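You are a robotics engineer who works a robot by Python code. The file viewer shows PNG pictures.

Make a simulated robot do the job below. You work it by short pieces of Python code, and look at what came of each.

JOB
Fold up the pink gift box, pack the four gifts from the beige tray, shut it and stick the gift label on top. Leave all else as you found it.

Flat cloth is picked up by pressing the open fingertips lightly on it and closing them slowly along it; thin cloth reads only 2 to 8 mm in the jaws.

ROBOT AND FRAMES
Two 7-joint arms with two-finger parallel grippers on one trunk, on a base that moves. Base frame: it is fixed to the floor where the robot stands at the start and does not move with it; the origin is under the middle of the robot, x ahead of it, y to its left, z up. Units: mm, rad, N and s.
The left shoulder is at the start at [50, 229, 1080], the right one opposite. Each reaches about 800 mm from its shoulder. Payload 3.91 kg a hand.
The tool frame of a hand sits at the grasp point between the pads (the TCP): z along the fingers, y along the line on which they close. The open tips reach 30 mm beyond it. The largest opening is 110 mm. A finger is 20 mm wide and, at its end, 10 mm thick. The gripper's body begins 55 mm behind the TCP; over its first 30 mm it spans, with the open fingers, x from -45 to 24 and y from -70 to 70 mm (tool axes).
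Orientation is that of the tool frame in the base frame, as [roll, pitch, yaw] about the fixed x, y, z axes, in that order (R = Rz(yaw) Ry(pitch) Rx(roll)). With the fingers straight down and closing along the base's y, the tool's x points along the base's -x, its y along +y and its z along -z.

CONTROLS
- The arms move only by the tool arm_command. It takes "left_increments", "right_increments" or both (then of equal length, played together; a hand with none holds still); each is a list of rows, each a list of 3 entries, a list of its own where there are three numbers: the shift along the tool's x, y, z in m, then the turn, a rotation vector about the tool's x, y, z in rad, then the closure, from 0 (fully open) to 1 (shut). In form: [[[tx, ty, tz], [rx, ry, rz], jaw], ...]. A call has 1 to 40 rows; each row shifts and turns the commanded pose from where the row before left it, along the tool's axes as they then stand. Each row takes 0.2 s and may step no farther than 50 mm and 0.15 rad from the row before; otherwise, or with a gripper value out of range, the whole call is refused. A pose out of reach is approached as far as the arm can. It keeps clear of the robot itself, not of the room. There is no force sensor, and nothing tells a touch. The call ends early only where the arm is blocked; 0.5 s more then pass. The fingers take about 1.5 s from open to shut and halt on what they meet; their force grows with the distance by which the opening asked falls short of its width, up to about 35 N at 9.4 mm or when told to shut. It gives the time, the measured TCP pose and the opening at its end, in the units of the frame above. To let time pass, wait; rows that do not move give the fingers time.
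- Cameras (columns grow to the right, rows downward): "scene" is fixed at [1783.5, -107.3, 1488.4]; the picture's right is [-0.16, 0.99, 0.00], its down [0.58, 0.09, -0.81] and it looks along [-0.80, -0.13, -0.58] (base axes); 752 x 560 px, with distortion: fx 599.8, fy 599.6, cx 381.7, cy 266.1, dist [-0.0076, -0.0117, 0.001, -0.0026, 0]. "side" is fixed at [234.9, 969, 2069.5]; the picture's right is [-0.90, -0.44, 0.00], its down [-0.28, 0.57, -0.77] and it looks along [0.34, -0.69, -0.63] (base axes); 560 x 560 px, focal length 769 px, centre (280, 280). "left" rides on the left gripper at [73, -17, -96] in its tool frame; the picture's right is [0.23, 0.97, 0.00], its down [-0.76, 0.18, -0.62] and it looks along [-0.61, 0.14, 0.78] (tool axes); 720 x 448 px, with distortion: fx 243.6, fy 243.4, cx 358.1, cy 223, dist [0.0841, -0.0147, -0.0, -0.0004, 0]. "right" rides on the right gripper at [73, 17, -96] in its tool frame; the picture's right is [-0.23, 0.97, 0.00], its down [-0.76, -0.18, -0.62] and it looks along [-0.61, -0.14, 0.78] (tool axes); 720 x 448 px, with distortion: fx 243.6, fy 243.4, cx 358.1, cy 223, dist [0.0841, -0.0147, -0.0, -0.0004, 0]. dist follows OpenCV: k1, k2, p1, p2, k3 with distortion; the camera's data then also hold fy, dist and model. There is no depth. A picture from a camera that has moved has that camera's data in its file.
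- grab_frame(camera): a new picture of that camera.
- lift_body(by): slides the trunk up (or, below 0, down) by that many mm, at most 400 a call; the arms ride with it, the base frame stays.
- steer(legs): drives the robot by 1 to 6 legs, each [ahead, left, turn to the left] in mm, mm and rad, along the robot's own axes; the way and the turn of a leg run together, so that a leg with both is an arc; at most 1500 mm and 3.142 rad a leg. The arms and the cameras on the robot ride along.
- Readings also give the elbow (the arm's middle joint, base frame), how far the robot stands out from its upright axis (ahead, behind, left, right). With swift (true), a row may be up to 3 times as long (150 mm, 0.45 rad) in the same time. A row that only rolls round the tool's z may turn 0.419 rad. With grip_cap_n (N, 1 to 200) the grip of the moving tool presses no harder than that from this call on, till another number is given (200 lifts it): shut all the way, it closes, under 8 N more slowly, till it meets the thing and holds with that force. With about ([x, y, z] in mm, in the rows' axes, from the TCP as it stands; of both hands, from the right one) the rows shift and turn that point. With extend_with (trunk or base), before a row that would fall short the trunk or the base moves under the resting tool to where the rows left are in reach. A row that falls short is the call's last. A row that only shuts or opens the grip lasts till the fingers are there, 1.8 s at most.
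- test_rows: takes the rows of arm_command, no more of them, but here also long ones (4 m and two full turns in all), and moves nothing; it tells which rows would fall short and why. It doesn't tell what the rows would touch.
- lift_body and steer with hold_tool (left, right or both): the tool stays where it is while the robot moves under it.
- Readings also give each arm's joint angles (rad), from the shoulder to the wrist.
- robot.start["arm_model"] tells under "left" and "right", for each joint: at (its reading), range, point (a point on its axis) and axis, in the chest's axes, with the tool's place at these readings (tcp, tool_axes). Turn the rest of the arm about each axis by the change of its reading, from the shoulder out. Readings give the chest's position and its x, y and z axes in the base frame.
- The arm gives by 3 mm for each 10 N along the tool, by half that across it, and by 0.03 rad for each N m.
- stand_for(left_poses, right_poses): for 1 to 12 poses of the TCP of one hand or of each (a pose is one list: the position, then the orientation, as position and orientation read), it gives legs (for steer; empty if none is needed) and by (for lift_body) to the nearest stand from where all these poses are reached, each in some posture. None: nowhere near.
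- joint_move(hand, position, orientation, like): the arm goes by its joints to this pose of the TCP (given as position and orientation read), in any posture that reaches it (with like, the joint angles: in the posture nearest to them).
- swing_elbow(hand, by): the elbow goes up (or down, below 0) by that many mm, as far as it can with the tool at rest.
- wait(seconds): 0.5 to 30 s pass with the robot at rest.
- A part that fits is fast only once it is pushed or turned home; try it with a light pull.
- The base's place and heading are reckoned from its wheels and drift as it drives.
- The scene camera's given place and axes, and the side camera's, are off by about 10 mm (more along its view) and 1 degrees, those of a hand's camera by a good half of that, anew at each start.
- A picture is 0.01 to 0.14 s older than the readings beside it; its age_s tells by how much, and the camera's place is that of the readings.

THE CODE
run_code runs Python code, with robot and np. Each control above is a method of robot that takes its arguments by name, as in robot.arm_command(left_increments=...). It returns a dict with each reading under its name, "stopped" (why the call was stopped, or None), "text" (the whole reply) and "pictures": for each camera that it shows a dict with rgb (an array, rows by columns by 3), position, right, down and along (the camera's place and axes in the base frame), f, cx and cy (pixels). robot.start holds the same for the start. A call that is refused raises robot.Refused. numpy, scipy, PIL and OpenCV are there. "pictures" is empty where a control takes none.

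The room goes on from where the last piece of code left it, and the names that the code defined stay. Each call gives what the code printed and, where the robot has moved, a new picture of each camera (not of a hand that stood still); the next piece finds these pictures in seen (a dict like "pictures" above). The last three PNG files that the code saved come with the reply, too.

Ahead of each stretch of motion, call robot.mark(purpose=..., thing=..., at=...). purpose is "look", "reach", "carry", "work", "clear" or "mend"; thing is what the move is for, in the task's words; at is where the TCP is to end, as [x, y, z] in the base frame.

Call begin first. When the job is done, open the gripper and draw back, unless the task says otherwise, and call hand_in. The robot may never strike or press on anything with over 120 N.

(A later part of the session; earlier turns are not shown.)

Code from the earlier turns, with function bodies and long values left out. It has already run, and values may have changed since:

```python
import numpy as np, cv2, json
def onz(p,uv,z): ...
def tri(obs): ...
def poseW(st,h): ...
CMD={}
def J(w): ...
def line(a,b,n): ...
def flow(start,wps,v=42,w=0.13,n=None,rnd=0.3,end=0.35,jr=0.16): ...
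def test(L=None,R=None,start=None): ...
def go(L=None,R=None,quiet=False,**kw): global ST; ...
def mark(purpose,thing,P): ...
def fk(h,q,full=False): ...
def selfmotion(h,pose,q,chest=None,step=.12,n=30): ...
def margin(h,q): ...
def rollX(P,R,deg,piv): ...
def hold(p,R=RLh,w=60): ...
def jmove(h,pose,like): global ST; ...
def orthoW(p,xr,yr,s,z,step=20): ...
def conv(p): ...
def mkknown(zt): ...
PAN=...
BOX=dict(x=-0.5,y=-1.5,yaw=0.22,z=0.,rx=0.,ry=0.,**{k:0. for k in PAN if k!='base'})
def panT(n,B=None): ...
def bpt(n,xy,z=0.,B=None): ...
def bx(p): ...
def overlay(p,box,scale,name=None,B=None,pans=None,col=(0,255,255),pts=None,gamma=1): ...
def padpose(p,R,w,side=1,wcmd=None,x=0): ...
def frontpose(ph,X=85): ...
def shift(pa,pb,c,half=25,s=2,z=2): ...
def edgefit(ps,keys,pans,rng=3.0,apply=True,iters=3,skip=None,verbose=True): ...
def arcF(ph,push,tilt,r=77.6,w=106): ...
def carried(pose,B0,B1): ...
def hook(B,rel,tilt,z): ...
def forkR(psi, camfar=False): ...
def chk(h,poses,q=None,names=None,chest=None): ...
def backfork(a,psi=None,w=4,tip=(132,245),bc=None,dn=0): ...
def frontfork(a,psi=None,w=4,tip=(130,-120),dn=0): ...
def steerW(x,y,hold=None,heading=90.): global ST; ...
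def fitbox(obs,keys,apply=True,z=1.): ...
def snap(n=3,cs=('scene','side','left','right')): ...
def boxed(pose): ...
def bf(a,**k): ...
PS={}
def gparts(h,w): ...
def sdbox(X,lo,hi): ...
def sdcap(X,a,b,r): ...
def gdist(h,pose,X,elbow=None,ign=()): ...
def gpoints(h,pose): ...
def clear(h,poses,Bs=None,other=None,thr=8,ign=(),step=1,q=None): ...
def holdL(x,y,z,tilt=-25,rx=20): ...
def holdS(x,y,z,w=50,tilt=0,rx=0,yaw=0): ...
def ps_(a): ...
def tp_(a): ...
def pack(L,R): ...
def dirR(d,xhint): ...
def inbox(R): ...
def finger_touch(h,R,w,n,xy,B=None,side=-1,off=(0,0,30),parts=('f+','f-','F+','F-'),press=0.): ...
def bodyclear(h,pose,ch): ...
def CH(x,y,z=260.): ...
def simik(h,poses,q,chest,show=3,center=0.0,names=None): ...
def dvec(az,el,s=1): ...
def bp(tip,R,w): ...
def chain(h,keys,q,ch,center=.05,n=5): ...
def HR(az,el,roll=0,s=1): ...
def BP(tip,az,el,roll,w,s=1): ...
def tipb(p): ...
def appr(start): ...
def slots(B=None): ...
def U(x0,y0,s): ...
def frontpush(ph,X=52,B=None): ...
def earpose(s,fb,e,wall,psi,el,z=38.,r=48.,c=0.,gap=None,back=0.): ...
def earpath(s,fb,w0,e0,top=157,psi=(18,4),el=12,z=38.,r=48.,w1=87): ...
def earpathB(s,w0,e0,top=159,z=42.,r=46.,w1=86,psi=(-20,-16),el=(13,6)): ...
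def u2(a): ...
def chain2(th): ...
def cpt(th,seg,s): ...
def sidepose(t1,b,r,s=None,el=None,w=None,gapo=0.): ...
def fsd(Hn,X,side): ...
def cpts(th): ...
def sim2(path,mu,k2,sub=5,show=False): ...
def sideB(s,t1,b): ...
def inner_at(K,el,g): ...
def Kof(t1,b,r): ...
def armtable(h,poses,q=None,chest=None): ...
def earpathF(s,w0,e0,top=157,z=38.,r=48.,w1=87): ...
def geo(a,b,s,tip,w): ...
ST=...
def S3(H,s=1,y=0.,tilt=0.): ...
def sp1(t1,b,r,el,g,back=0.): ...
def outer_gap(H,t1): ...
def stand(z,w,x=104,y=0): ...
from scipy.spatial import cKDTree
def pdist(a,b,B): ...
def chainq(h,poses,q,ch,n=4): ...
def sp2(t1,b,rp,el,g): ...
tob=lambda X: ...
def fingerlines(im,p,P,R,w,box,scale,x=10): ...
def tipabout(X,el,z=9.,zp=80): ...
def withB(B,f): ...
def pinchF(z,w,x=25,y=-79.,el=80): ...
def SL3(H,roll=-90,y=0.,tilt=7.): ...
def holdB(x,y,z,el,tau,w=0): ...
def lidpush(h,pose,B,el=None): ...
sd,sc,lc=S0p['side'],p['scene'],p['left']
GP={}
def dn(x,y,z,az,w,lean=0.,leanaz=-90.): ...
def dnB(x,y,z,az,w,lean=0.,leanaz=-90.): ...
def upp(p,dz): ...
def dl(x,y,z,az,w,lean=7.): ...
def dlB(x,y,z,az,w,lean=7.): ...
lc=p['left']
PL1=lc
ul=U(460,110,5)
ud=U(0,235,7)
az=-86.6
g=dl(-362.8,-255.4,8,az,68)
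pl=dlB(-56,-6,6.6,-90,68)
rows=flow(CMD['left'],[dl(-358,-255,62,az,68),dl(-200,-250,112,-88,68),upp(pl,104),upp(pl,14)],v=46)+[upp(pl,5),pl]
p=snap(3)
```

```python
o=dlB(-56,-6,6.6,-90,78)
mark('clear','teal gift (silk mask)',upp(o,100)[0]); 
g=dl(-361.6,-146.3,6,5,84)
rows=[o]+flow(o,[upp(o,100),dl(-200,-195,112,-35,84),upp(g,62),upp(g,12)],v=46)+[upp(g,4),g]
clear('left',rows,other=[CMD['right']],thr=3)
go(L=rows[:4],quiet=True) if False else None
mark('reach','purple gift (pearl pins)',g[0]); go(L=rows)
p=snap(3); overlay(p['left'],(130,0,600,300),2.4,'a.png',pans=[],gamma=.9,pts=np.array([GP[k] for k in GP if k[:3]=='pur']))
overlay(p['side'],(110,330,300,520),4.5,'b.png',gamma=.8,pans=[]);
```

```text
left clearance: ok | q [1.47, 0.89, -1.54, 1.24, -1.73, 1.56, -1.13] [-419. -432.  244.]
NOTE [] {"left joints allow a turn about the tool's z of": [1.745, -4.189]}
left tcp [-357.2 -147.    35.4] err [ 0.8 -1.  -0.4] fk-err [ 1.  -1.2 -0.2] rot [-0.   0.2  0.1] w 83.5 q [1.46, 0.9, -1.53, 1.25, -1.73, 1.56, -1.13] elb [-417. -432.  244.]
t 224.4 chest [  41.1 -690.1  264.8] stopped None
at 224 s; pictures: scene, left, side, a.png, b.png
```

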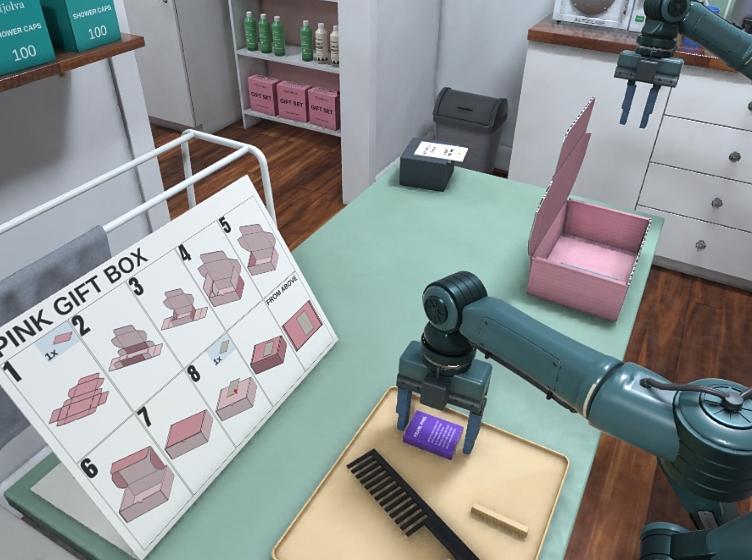

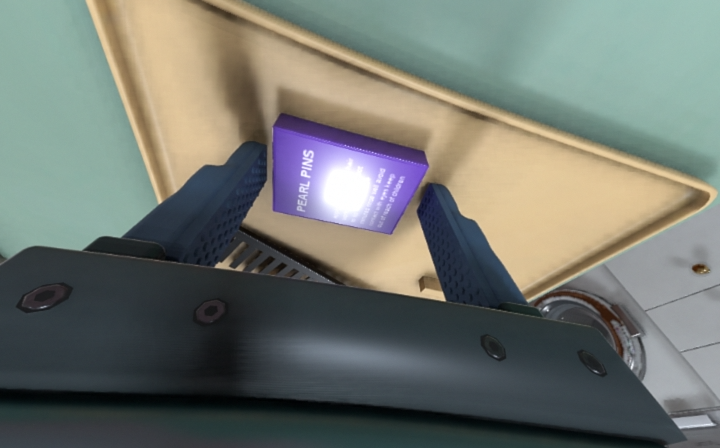

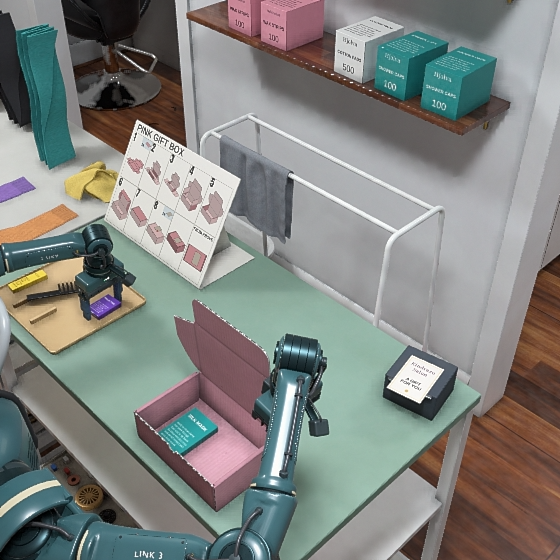

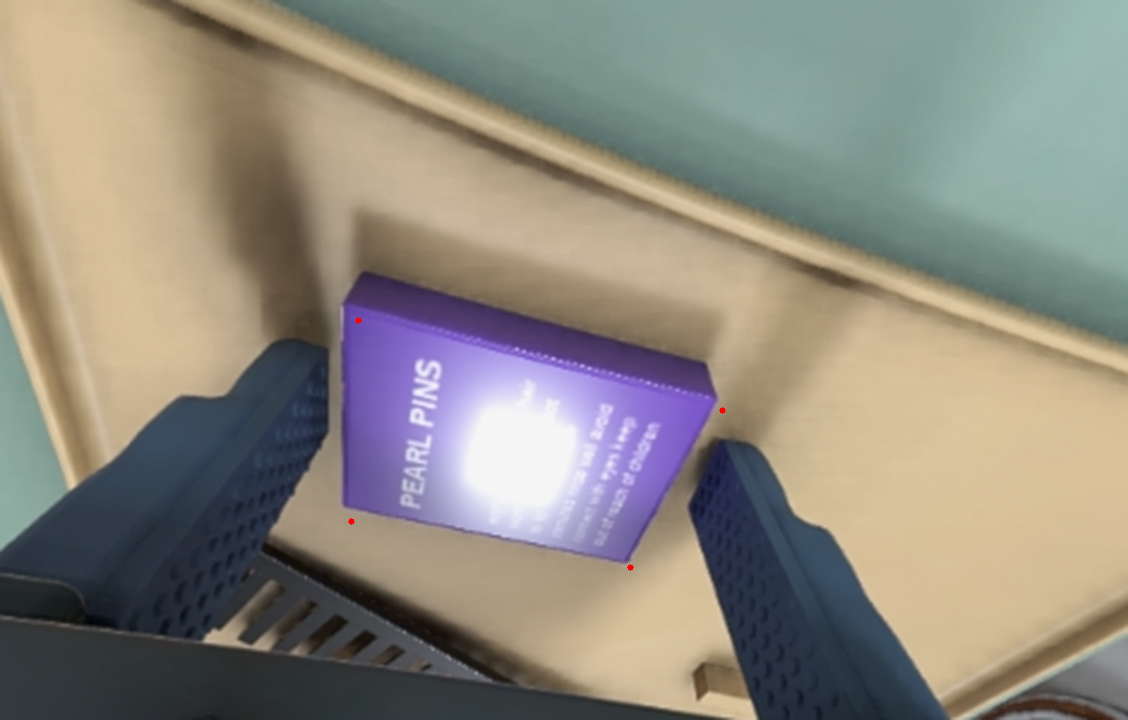

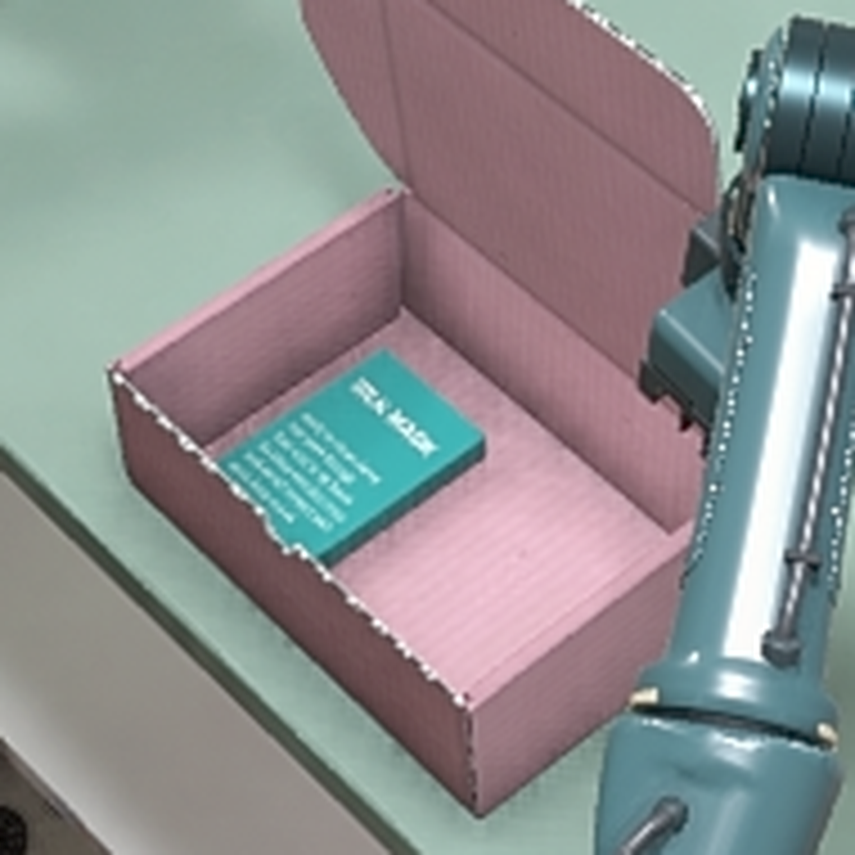

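```python
g=dl(-361.6,-145.8,6,5,62)
pl=dlB(48,-36,4.8,-90,62)
rows=flow(g,[dl(-356,-150,58,3,62),dl(-170,-250,108,-45,62),upp(pl,102),upp(pl,14)],v=46)+[upp(pl,5),pl]
clear('left',rows,other=[CMD['right']],thr=6); test(L=rows)
st=go(L=[g]); assert 65<st['left_grip_width']<71
mark('carry','purple gift (pearl pins)',pl[0]); go(L=rows)
p=snap(3); overlay(p['left'],(130,0,600,300),2.4,'a.png',pans=['base'],gamma=.9);
```

```text
left clearance: 20: base/f+:3 table:5 | q [1.5, -0.2, -1.62, 1.3, -1.75, 1.51, -1.63] [-108. -341.  242.]
TEST 21 rows: every row is in reach
NOTE [] {"left joints allow a turn about the tool's z of": [1.745, -4.189]}
left tcp [-358.3 -147.1   35.3] err [-0.4 -1.6 -0.5] fk-err [ 1.2 -0.6 -0.3] rot [-0.   0.2  0.1] w 68.0 q [1.46, 0.89, -1.53, 1.25, -1.73, 1.56, -1.13] elb [-420. -433.  243.]
t 225.7 chest [  41.1 -690.1  264.8] stopped None
NOTE [] {"left joints allow a turn about the tool's z of": [1.222, -4.712]}
left tcp [ 187.9 -277.1   33.6] err [-1.1  0.1 -1.7] fk-err [-0.3  0.6 -1. ] rot [-0.  -0.   0.1] w 68.0 q [1.52, -0.2, -1.64, 1.3, -1.73, 1.5, -1.63] elb [-109. -340.  245.]
t 230.2 chest [  39.8 -690.3  260.9] stopped None
at 230 s; pictures: scene, left, side, a.png
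```

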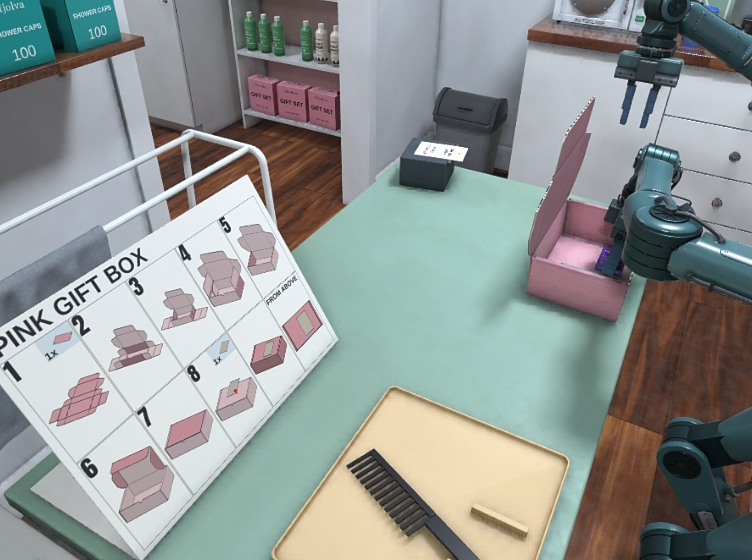

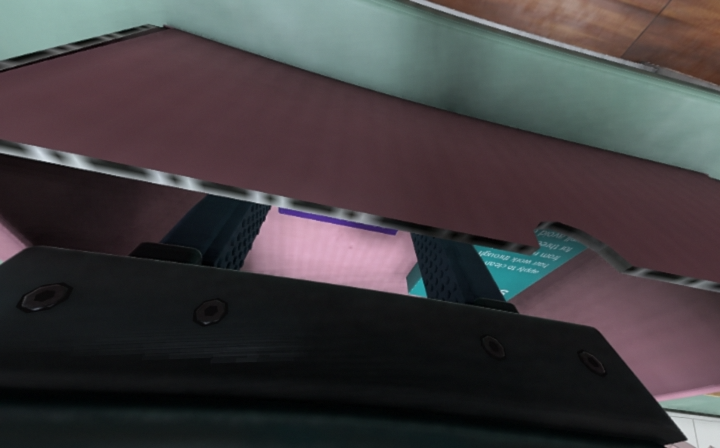

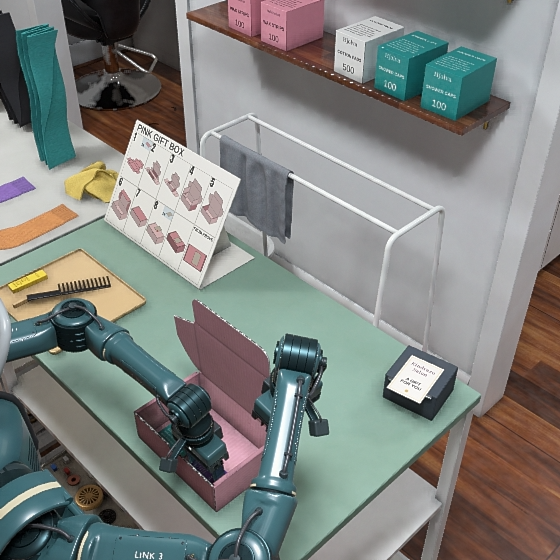

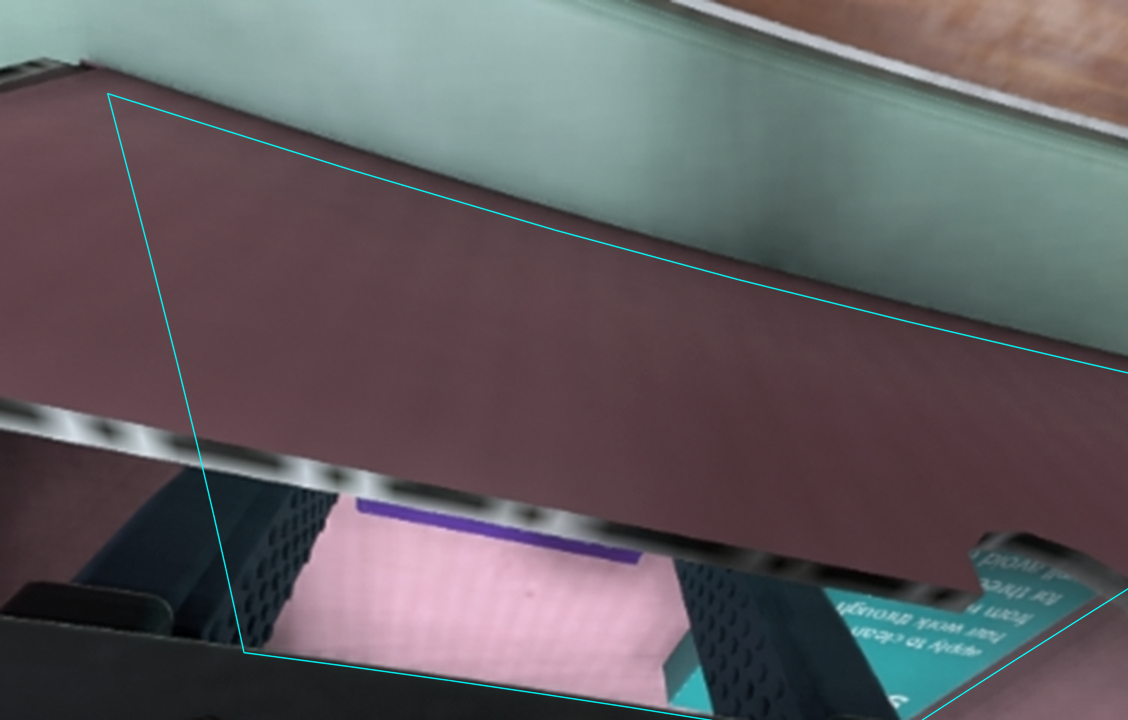

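```python
o=dlB(48,-36,4.8,-90,76)
pre=dl(-577,-229,48,-3,108)
rows=[o]+flow(o,[upp(o,100),dl(-220,-262,110,-55,96),dl(-540,-233,85,-8,108),pre],v=47)
clear('left',rows,other=[CMD['right']],thr=3); test(L=rows)
mark('reach','yellow gift',pre[0]); go(L=rows)
p=snap(6); overlay(p['left'],(130,0,600,300),2.4,'a.png',pans=[],gamma=.9)
overlay(p['side'],(110,330,300,520),4.5,'b.png',gamma=.8,pans=[]);
```

```text
left clearance: 0: base/f-:3 | q [1.55, 1.24, -1.52, 1.06, -1.71, 1.57, -1.81] [-476. -522.  259.]
TEST 22 rows: every row is in reach
NOTE [] {"left joints allow a turn about the tool's z of": [1.222, -4.712]}
left tcp [-573.4 -227.6   77.5] err [-0.1  1.6 -0.3] fk-err [-0.3  2.2  0.3] rot [-0.  -0.1  0. ] w 108.0 q [1.52, 1.23, -1.47, 1.04, -1.73, 1.58, -1.81] elb [-475. -519.  256.]
t 235.7 chest [  40.  -690.2  261.8] stopped None
at 236 s; pictures: scene, left, side, a.png, b.png
```

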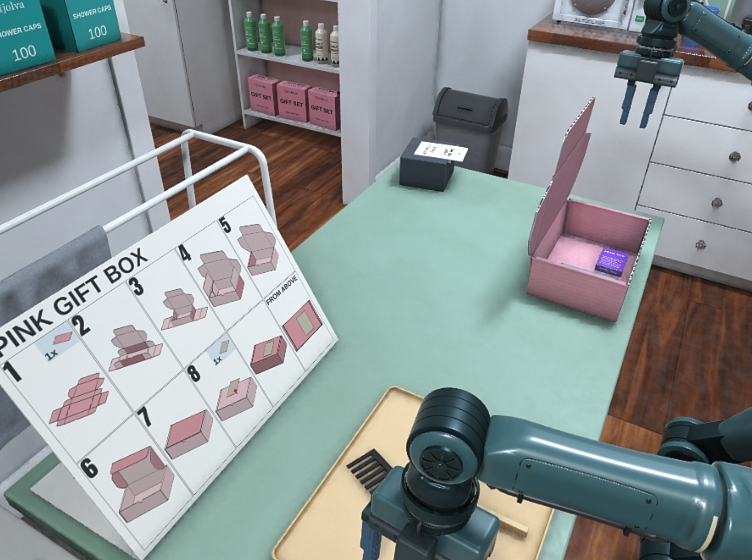

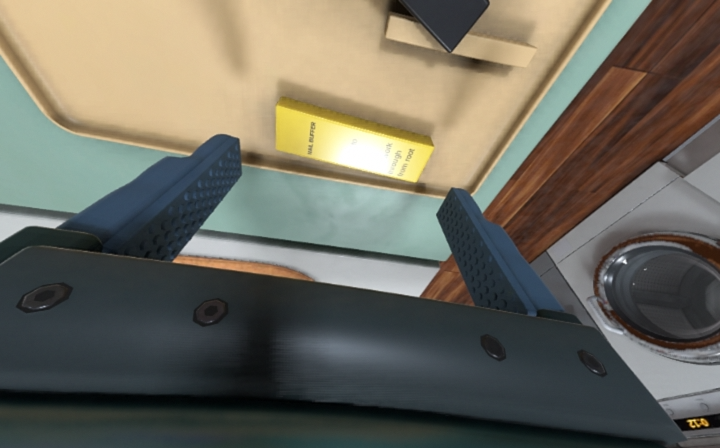

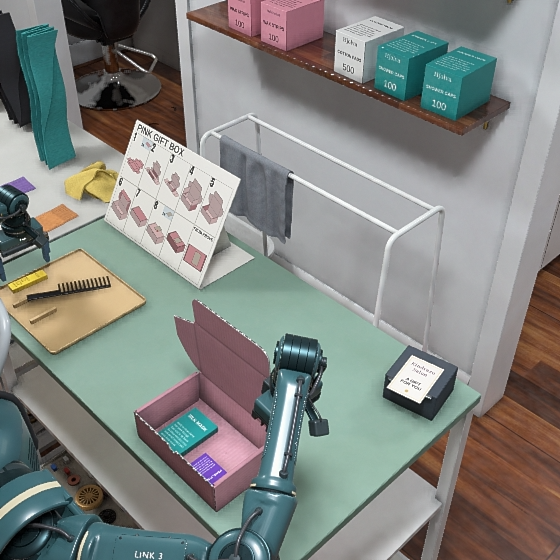

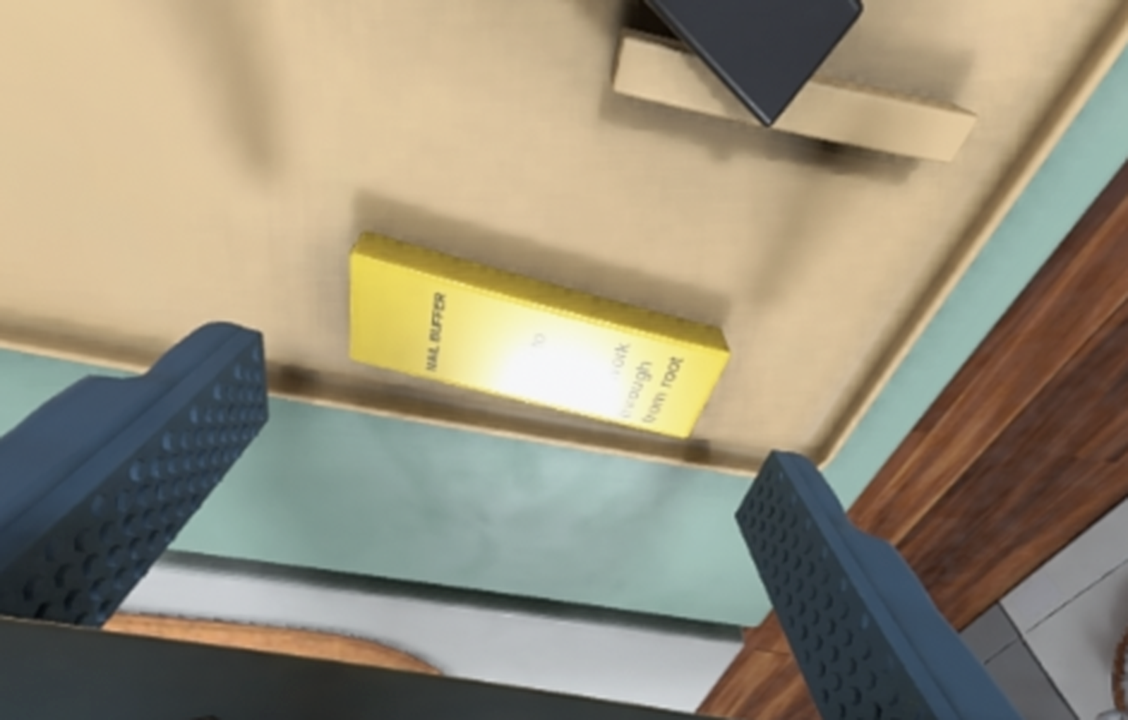

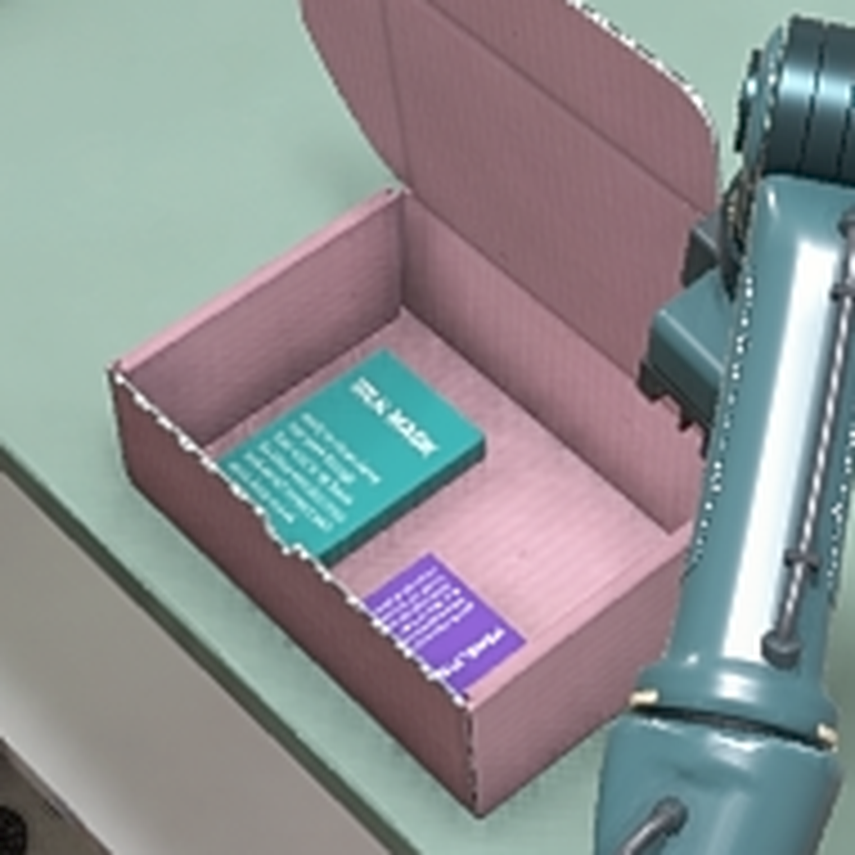

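```python
lc=p['left']; u2_=U(130,0,2.4); u1_=U(460,110,5); ud=U(0,235,7)
for k,c,a,b in[('yel FR',(729,353),(850,420),(93,388)),('yel FL',(689,438),(990,467),(55,347)),('yel BR',(350,254),(318,760),(333,280)),('yel BL',(350,359),(428,798),(297,241)),('yel FR low',(721,328),(795,370),(97,408)),('yel BR low',(361,232),(290,714),(335,301)),('handle R',(862,8),(466,366),(197,458)),('handle L',(768,124),(518,431),(188,420))]:
    GP[k],r=tri([(lc,u2_(*c)),(PL1,u1_(*a)),(sd,ud(*b))]); print(k,GP[k].round(1),r,onz(lc,u2_(*c),GP[k][2]).round(1))
print(onz(lc,u2_(645,0),21), onz(lc,u2_(500,408),11))
Rb,tb=panT('base'); tob=lambda X: Rb.T@(X-tb); ub=U(110,330,4.5)
for k,uv,z in[('teal BR',(485,434),17),('teal BL',(385,347),17),('pur BL',(430,553),15.5),('pur BR',(526,641),15.5)]: print(k,tob(onz(p['side'],ub(*uv),z)).round(1))
```

```text
yel FR [-564.4 -276.9   15. ] [1.1, 1.3, 0.4] [-563.6 -275.9   15. ]
yel FL [-591.4 -276.2   15.9] [1.2, 0.7, 0.8] [-590.2 -275.2   15.9]
yel BR [-559.5 -182.7   15.3] [2.1, 1.6, 0.6] [-558.5 -180.9   15.3]
yel BL [-585.1 -181.7   17.7] [2.1, 1.4, 0.7] [-583.9 -179.9   17.7]
yel FR low [-564.  -277.     4.4] [2.3, 1.4, 1.2] [-562.3 -275.1    4.4]
yel BR low [-558.3 -183.5    5.5] [2.7, 1.5, 1.5] [-557.  -181.1    5.5]
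handle R [-500.8 -271.    19.5] [1.3, 2.0, 1.0] [-500.  -269.8   19.5]
handle L [-518.1 -263.4   20.2] [2.0, 1.3, 0.7] [-516.9 -261.7   20.2]
[-505.2 -233.7   21. ] [-594.7 -219.9   11. ]
teal BR [-22.   49.1  16.3]
teal BL [-94.2  48.9  16.3]
pur BL [ 11.8 -11.3  14.8]
pur BR [ 76.7 -11.3  14.8]
at 236 s; pictures: none, as the robot has not moved
```

```python
g0=dl(-574.5,-229,6,-3.2,108); g=[g0[0],g0[1],J(89)]
pl=dlB(42.5,19,4.8,-90,89)
rows=flow(g,[dl(-566,-232,62,-5,89),dl(-200,-262,112,-62,89),upp(dlB(30,4,4.8,-90,89),102),upp(dlB(42.5,17,4.8,-90,89),50),upp(pl,14)],v=47)+[upp(pl,5),pl]
clear('left',rows,other=[CMD['right']],thr=6)
st=go(L=flow(CMD['left'],[g0],v=20)+[g]); assert 92<st['left_grip_width']<98
test(L=rows)
mark('carry','yellow gift (nail buffer)',pl[0]); go(L=rows)
p=snap(3); overlay(p['left'],(130,0,600,300),2.4,'a.png',pans=['base'],gamma=.9);
```

```text
left clearance: 22: base/f-:3 table:5 | q [1.49, -0.23, -1.6, 1.07, -1.75, 1.5, -1.83] [-100. -344.  238.]
NOTE [] {"left joints allow a turn about the tool's z of": [1.222, -4.712]}
left tcp [-570.4 -228.9   36. ] err [0.4 0.3 0.2] fk-err [ 0.3  0.8 -0. ] rot [-0.  -0.   0.2] w 93.4 q [1.42, 1.23, -1.48, 1.06, -1.71, 1.48, -1.79] elb [-475. -518.  246.]
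t 237.6 chest [  40.  -690.2  261.8] stopped None
TEST 23 rows: every row is in reach
NOTE [] {"left joints allow a turn about the tool's z of": [1.047, -4.887]}
left tcp [ 183.9 -222.    33.4] err [ 0.4  0.2 -1.9] fk-err [ 1.2  0.8 -1. ] rot [0.1 0.1 0.2] w 93.4 q [1.51, -0.23, -1.62, 1.07, -1.73, 1.48, -1.83] elb [ -99. -345.  243.]
t 242.5 chest [  40.3 -689.6  262.1] stopped None
at 243 s; pictures: scene, left, side, a.png
```

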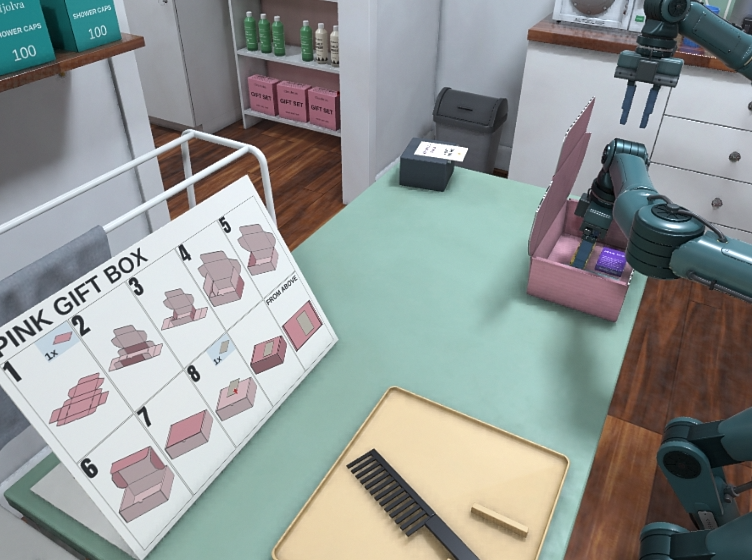

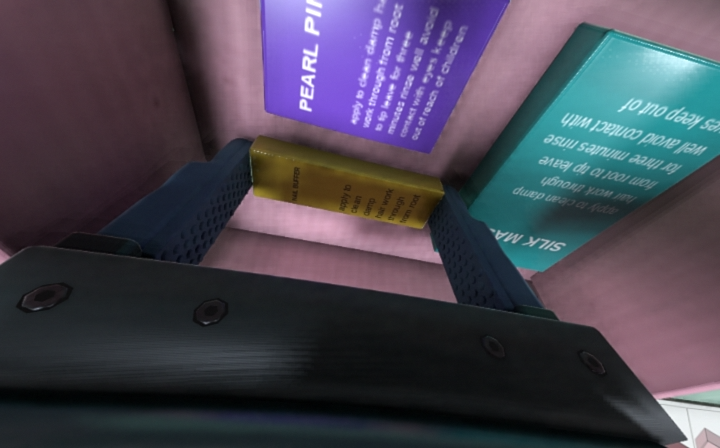

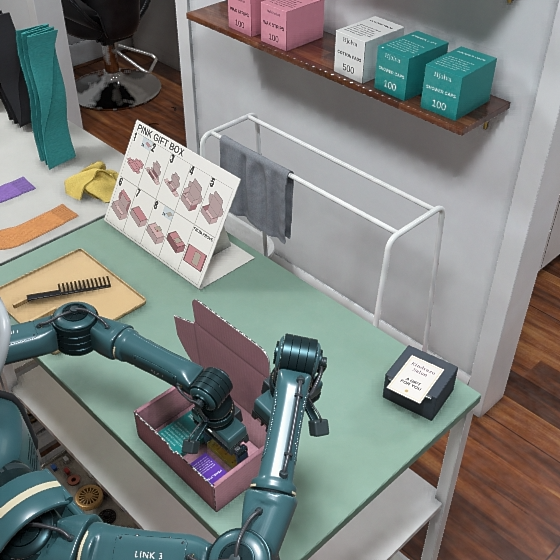

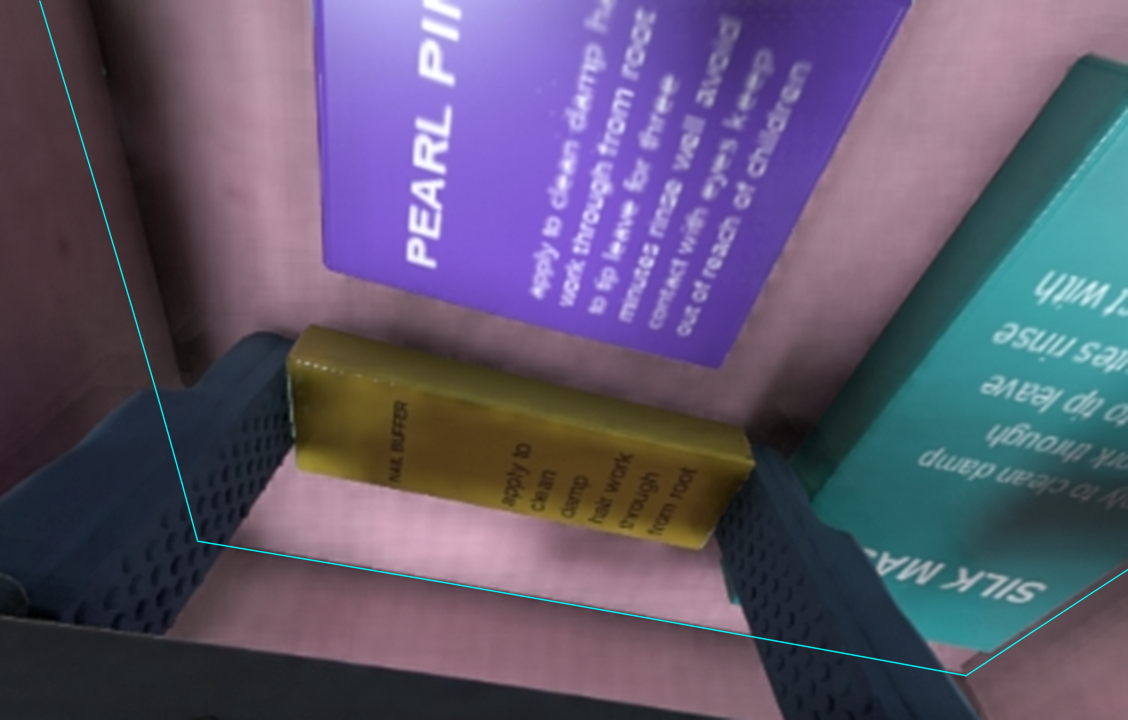

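```python
o=dlB(42.5,19,4.8,-90,99)
azc=66.5
pre=dl(-484.3,-209.6,42,azc,42,-1.2)
rows=[o]+flow(o,[upp(dlB(42.5,17,4.8,-90,99),50),upp(dlB(30,0,4.8,-88,99),102),dl(-160,-268,116,-18,70,3),dl(-455,-214,84,58,44,-1),pre],v=47,w=.14)
clear('left',rows,other=[CMD['right']],thr=5); test(L=rows)
mark('reach','comb (gift)',pre[0]); go(L=rows)
p=snap(6); overlay(p['left'],(130,0,600,300),2.4,'a.png',pans=[],gamma=.8,pts=np.array([GP[k] for k in GP if k[:4] in('comb','hand')]))
overlay(p['side'],(110,330,300,520),4.5,'b.png',gamma=.8,pans=[]);
```

```text
left clearance: 0: base/f+:3 table:5 | q [1.51, 1.22, -1.48, 1.24, -1.59, 1.57, -0.39] [-473. -514.  256.]
TEST 24 rows: every row is in reach
NOTE [] {"left joints allow a turn about the tool's z of": [2.618, -3.316]}
left tcp [-484.6 -210.4   69.9] err [-0.  -0.2 -2.1] fk-err [-0.  -0.5 -2.4] rot [-0.1  0.   0.2] w 42.2 q [1.5, 1.22, -1.48, 1.24, -1.6, 1.57, -0.39] elb [-475. -514.  253.]
t 248.3 chest [  40.4 -689.5  261.6] stopped None
at 248 s; pictures: scene, left, side, a.png, b.png
```

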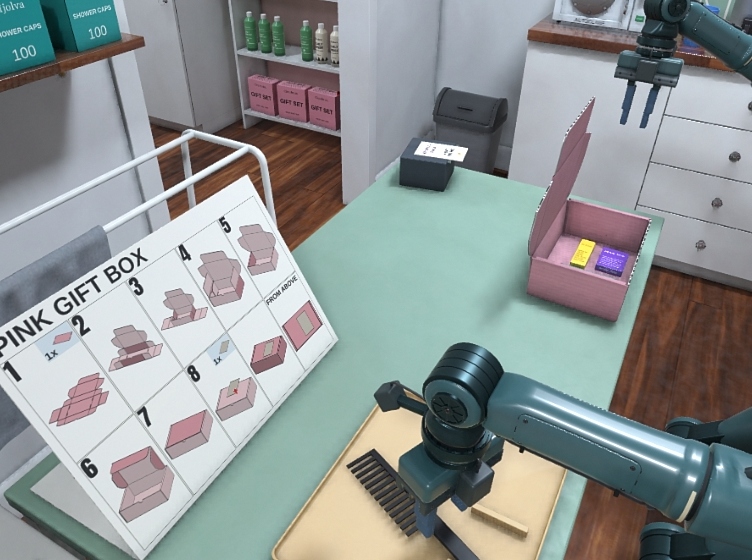

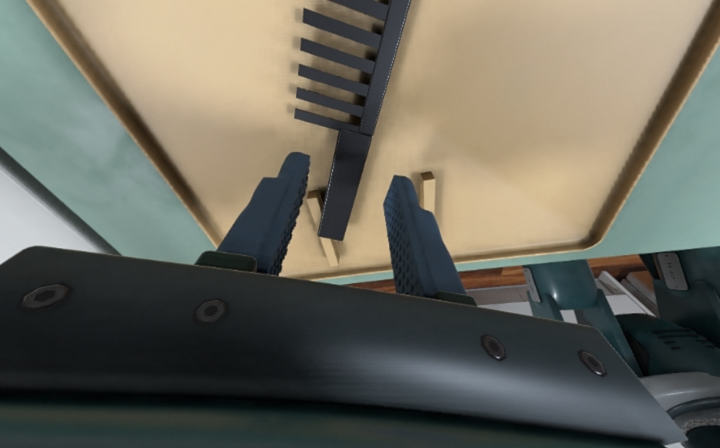

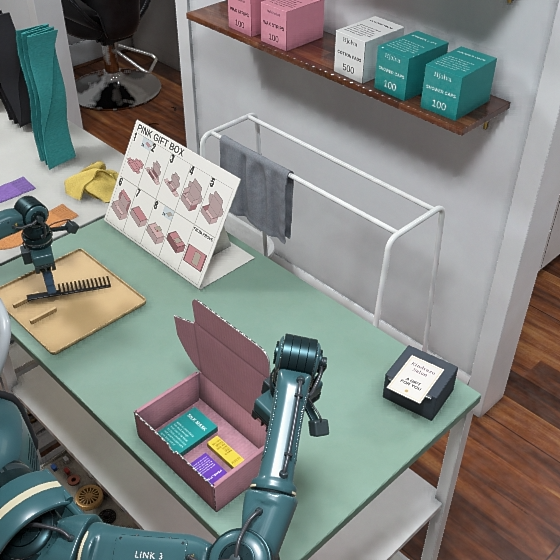

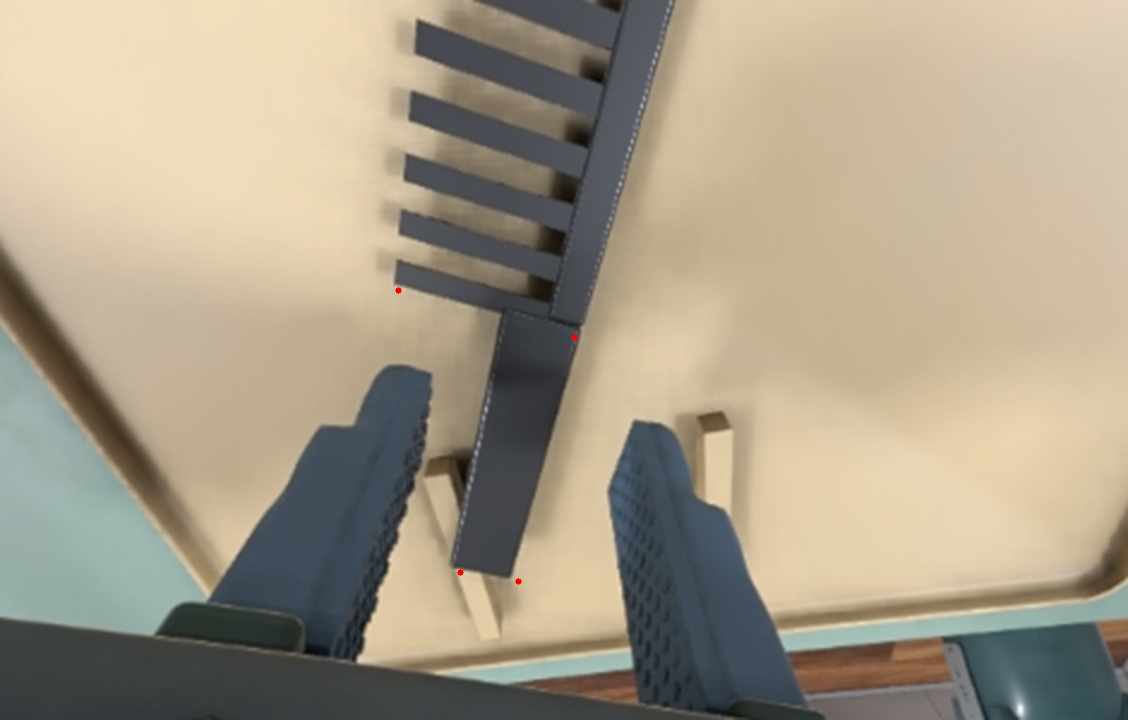

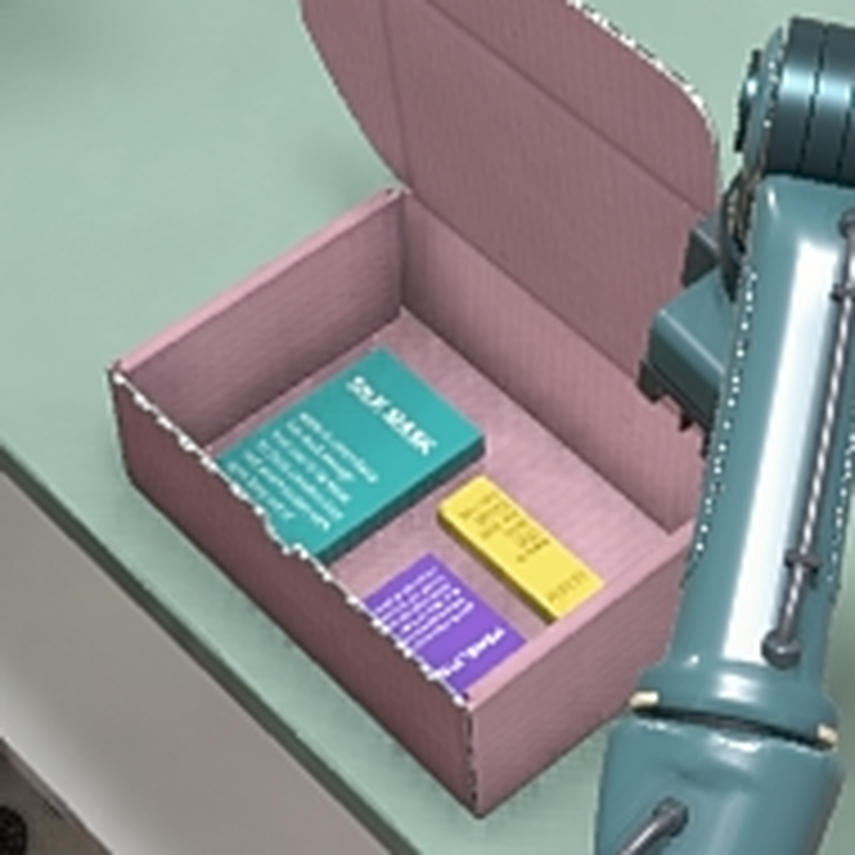

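```python
g0=dl(-484.3,-209.2,10.3,azc,36,-1.2); g=[g0[0],g0[1],J(13)]
st=go(L=flow(CMD['left'],[g0],v=18)+[g]); assert 16<st['left_grip_width']<23
pl=dlB(-38.5,8,19.5,0,13,-5)
hov=upp(pl,22)
rows=flow(g,[dl(-481,-210,52,64,13,-2),dl(-330,-250,104,18,13,-4),dl(-120,-255,116,0,13,-5),upp(dlB(-40,0,19.5,0,13,-5),92),hov],v=46,w=.13)
# the comb's outline against the box on the way
Pg,Rg=g[0],g[1]; C=np.array([GP[k] for k in('comb tip spine','comb tip tooth','comb last tooth','handle L','handle R')]); Cd=np.vstack([np.linspace(a,b,25) for a,b in zip(C,np.roll(C,-1,0))]); Ct=(Cd-Pg)@Rg
XB=np.vstack([PS[n]@panT(n)[0].T+panT(n)[1] for n in PAN]); kd=cKDTree(XB)
dense=[q_ for a,b in zip([g]+rows[:-1],rows) for q_ in line(a,b,3)]
print('comb-box gap',min(kd.query(Ct@r[1].T+r[0])[0].min() for r in dense).round(1)); print([tob(x).round(1) for x in ((C-Pg)@Rg)@pl[1].T+pl[0]])
clear('left',rows,other=[CMD['right']],thr=6); test(L=rows)
p=snap(3,('left',)); overlay(p['left'],(130,0,600,300),2.4,'a.png',pans=[],gamma=.8);
```

```text
NOTE [] {"left joints allow a turn about the tool's z of": [2.618, -3.316]}
left tcp [-486.1 -208.7   40.7] err [-1.6  1.1  0.4] fk-err [-0.2  1.  -2.3] rot [-0.1 -0.   0.1] w 19.1 q [1.44, 1.2, -1.49, 1.22, -1.59, 1.5, -0.39] elb [-471. -513.  249.]
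t 250.3 chest [  40.4 -689.5  261.6] stopped None
comb-box gap 12.9
[array([99.7, -1.7, 24.9]), array([100.5,  43.1,  24.6]), array([-24.1,  44.1,  24.2]), array([-102.3,   17.4,   25.1]), array([-102.2,   -1.5,   24.5])]
left clearance: ok | q [1.54, 0.1, -1.53, 1.4, -1.58, 1.52, -0.27] [-200. -330.  253.]
TEST 20 rows: every row is in reach
at 250 s; pictures: scene, left, side, a.png
```

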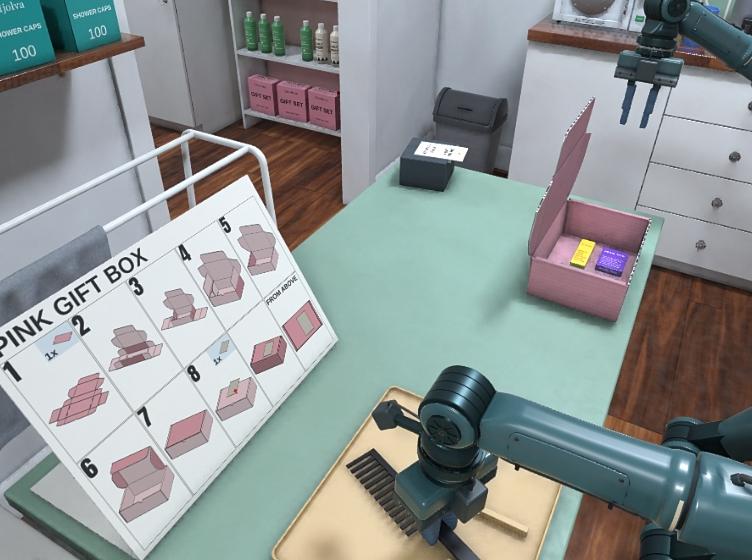

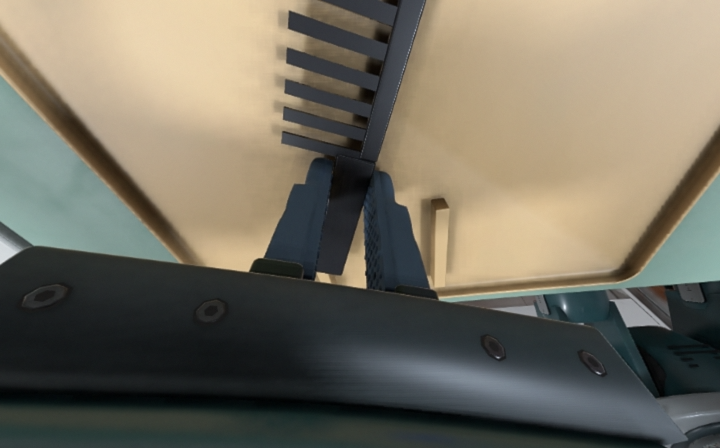

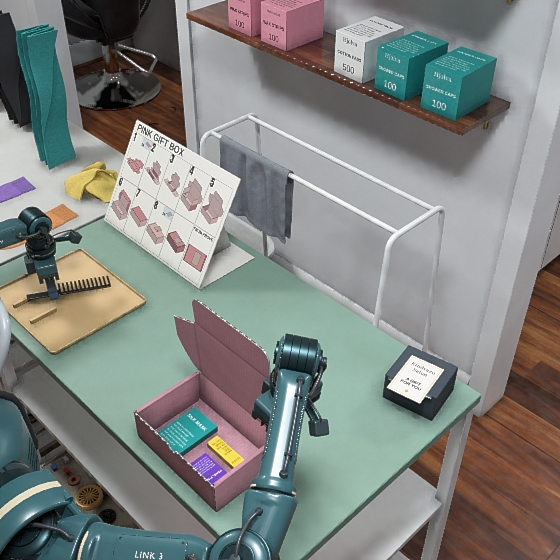

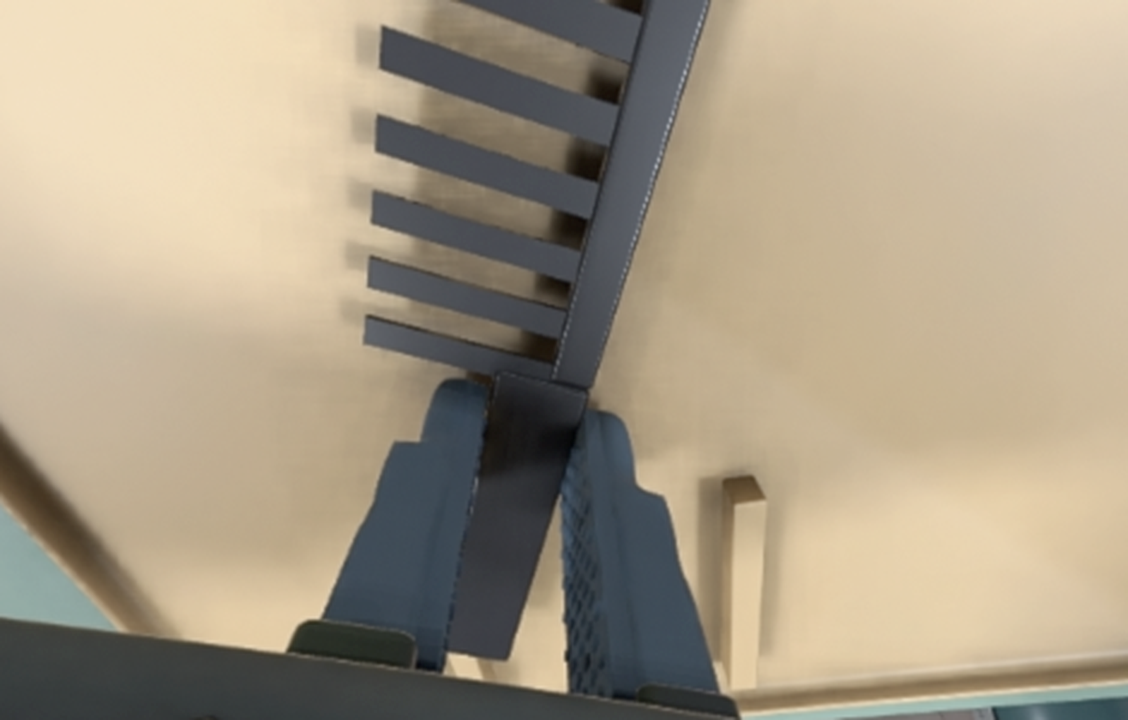

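```python
mark('carry','comb (gift)',pl[0]); go(L=rows)
p=snap(5); P_,R_=poseW(ST,'left'); Cw=((C-Pg)@Rg)@R_.T+P_
overlay(p['left'],(130,0,600,300),2.4,'a.png',pans=['base','iR'],gamma=.7,pts=Cw)
overlay(p['side'],(110,330,300,520),4.5,'b.png',gamma=.8,pans=[],pts=Cw)
overlay(p['scene'],(510,180,680,330),5,'c.png',gamma=.8,pans=[],pts=Cw);
```

```text
NOTE [] {"left joints allow a turn about the tool's z of": [2.618, -3.316]}
left tcp [ 100.6 -228.1   69.1] err [ 0.8  1.5 -3. ] fk-err [ 1.2  1.6 -3.8] rot [-0.1  0.   0. ] w 19.1 q [1.54, 0.09, -1.54, 1.39, -1.58, 1.51, -0.28] elb [-202. -332.  254.]
t 254.7 chest [  40.5 -689.4  262.5] stopped None
at 255 s; pictures: scene, left, side, a.png, b.png, c.png
```

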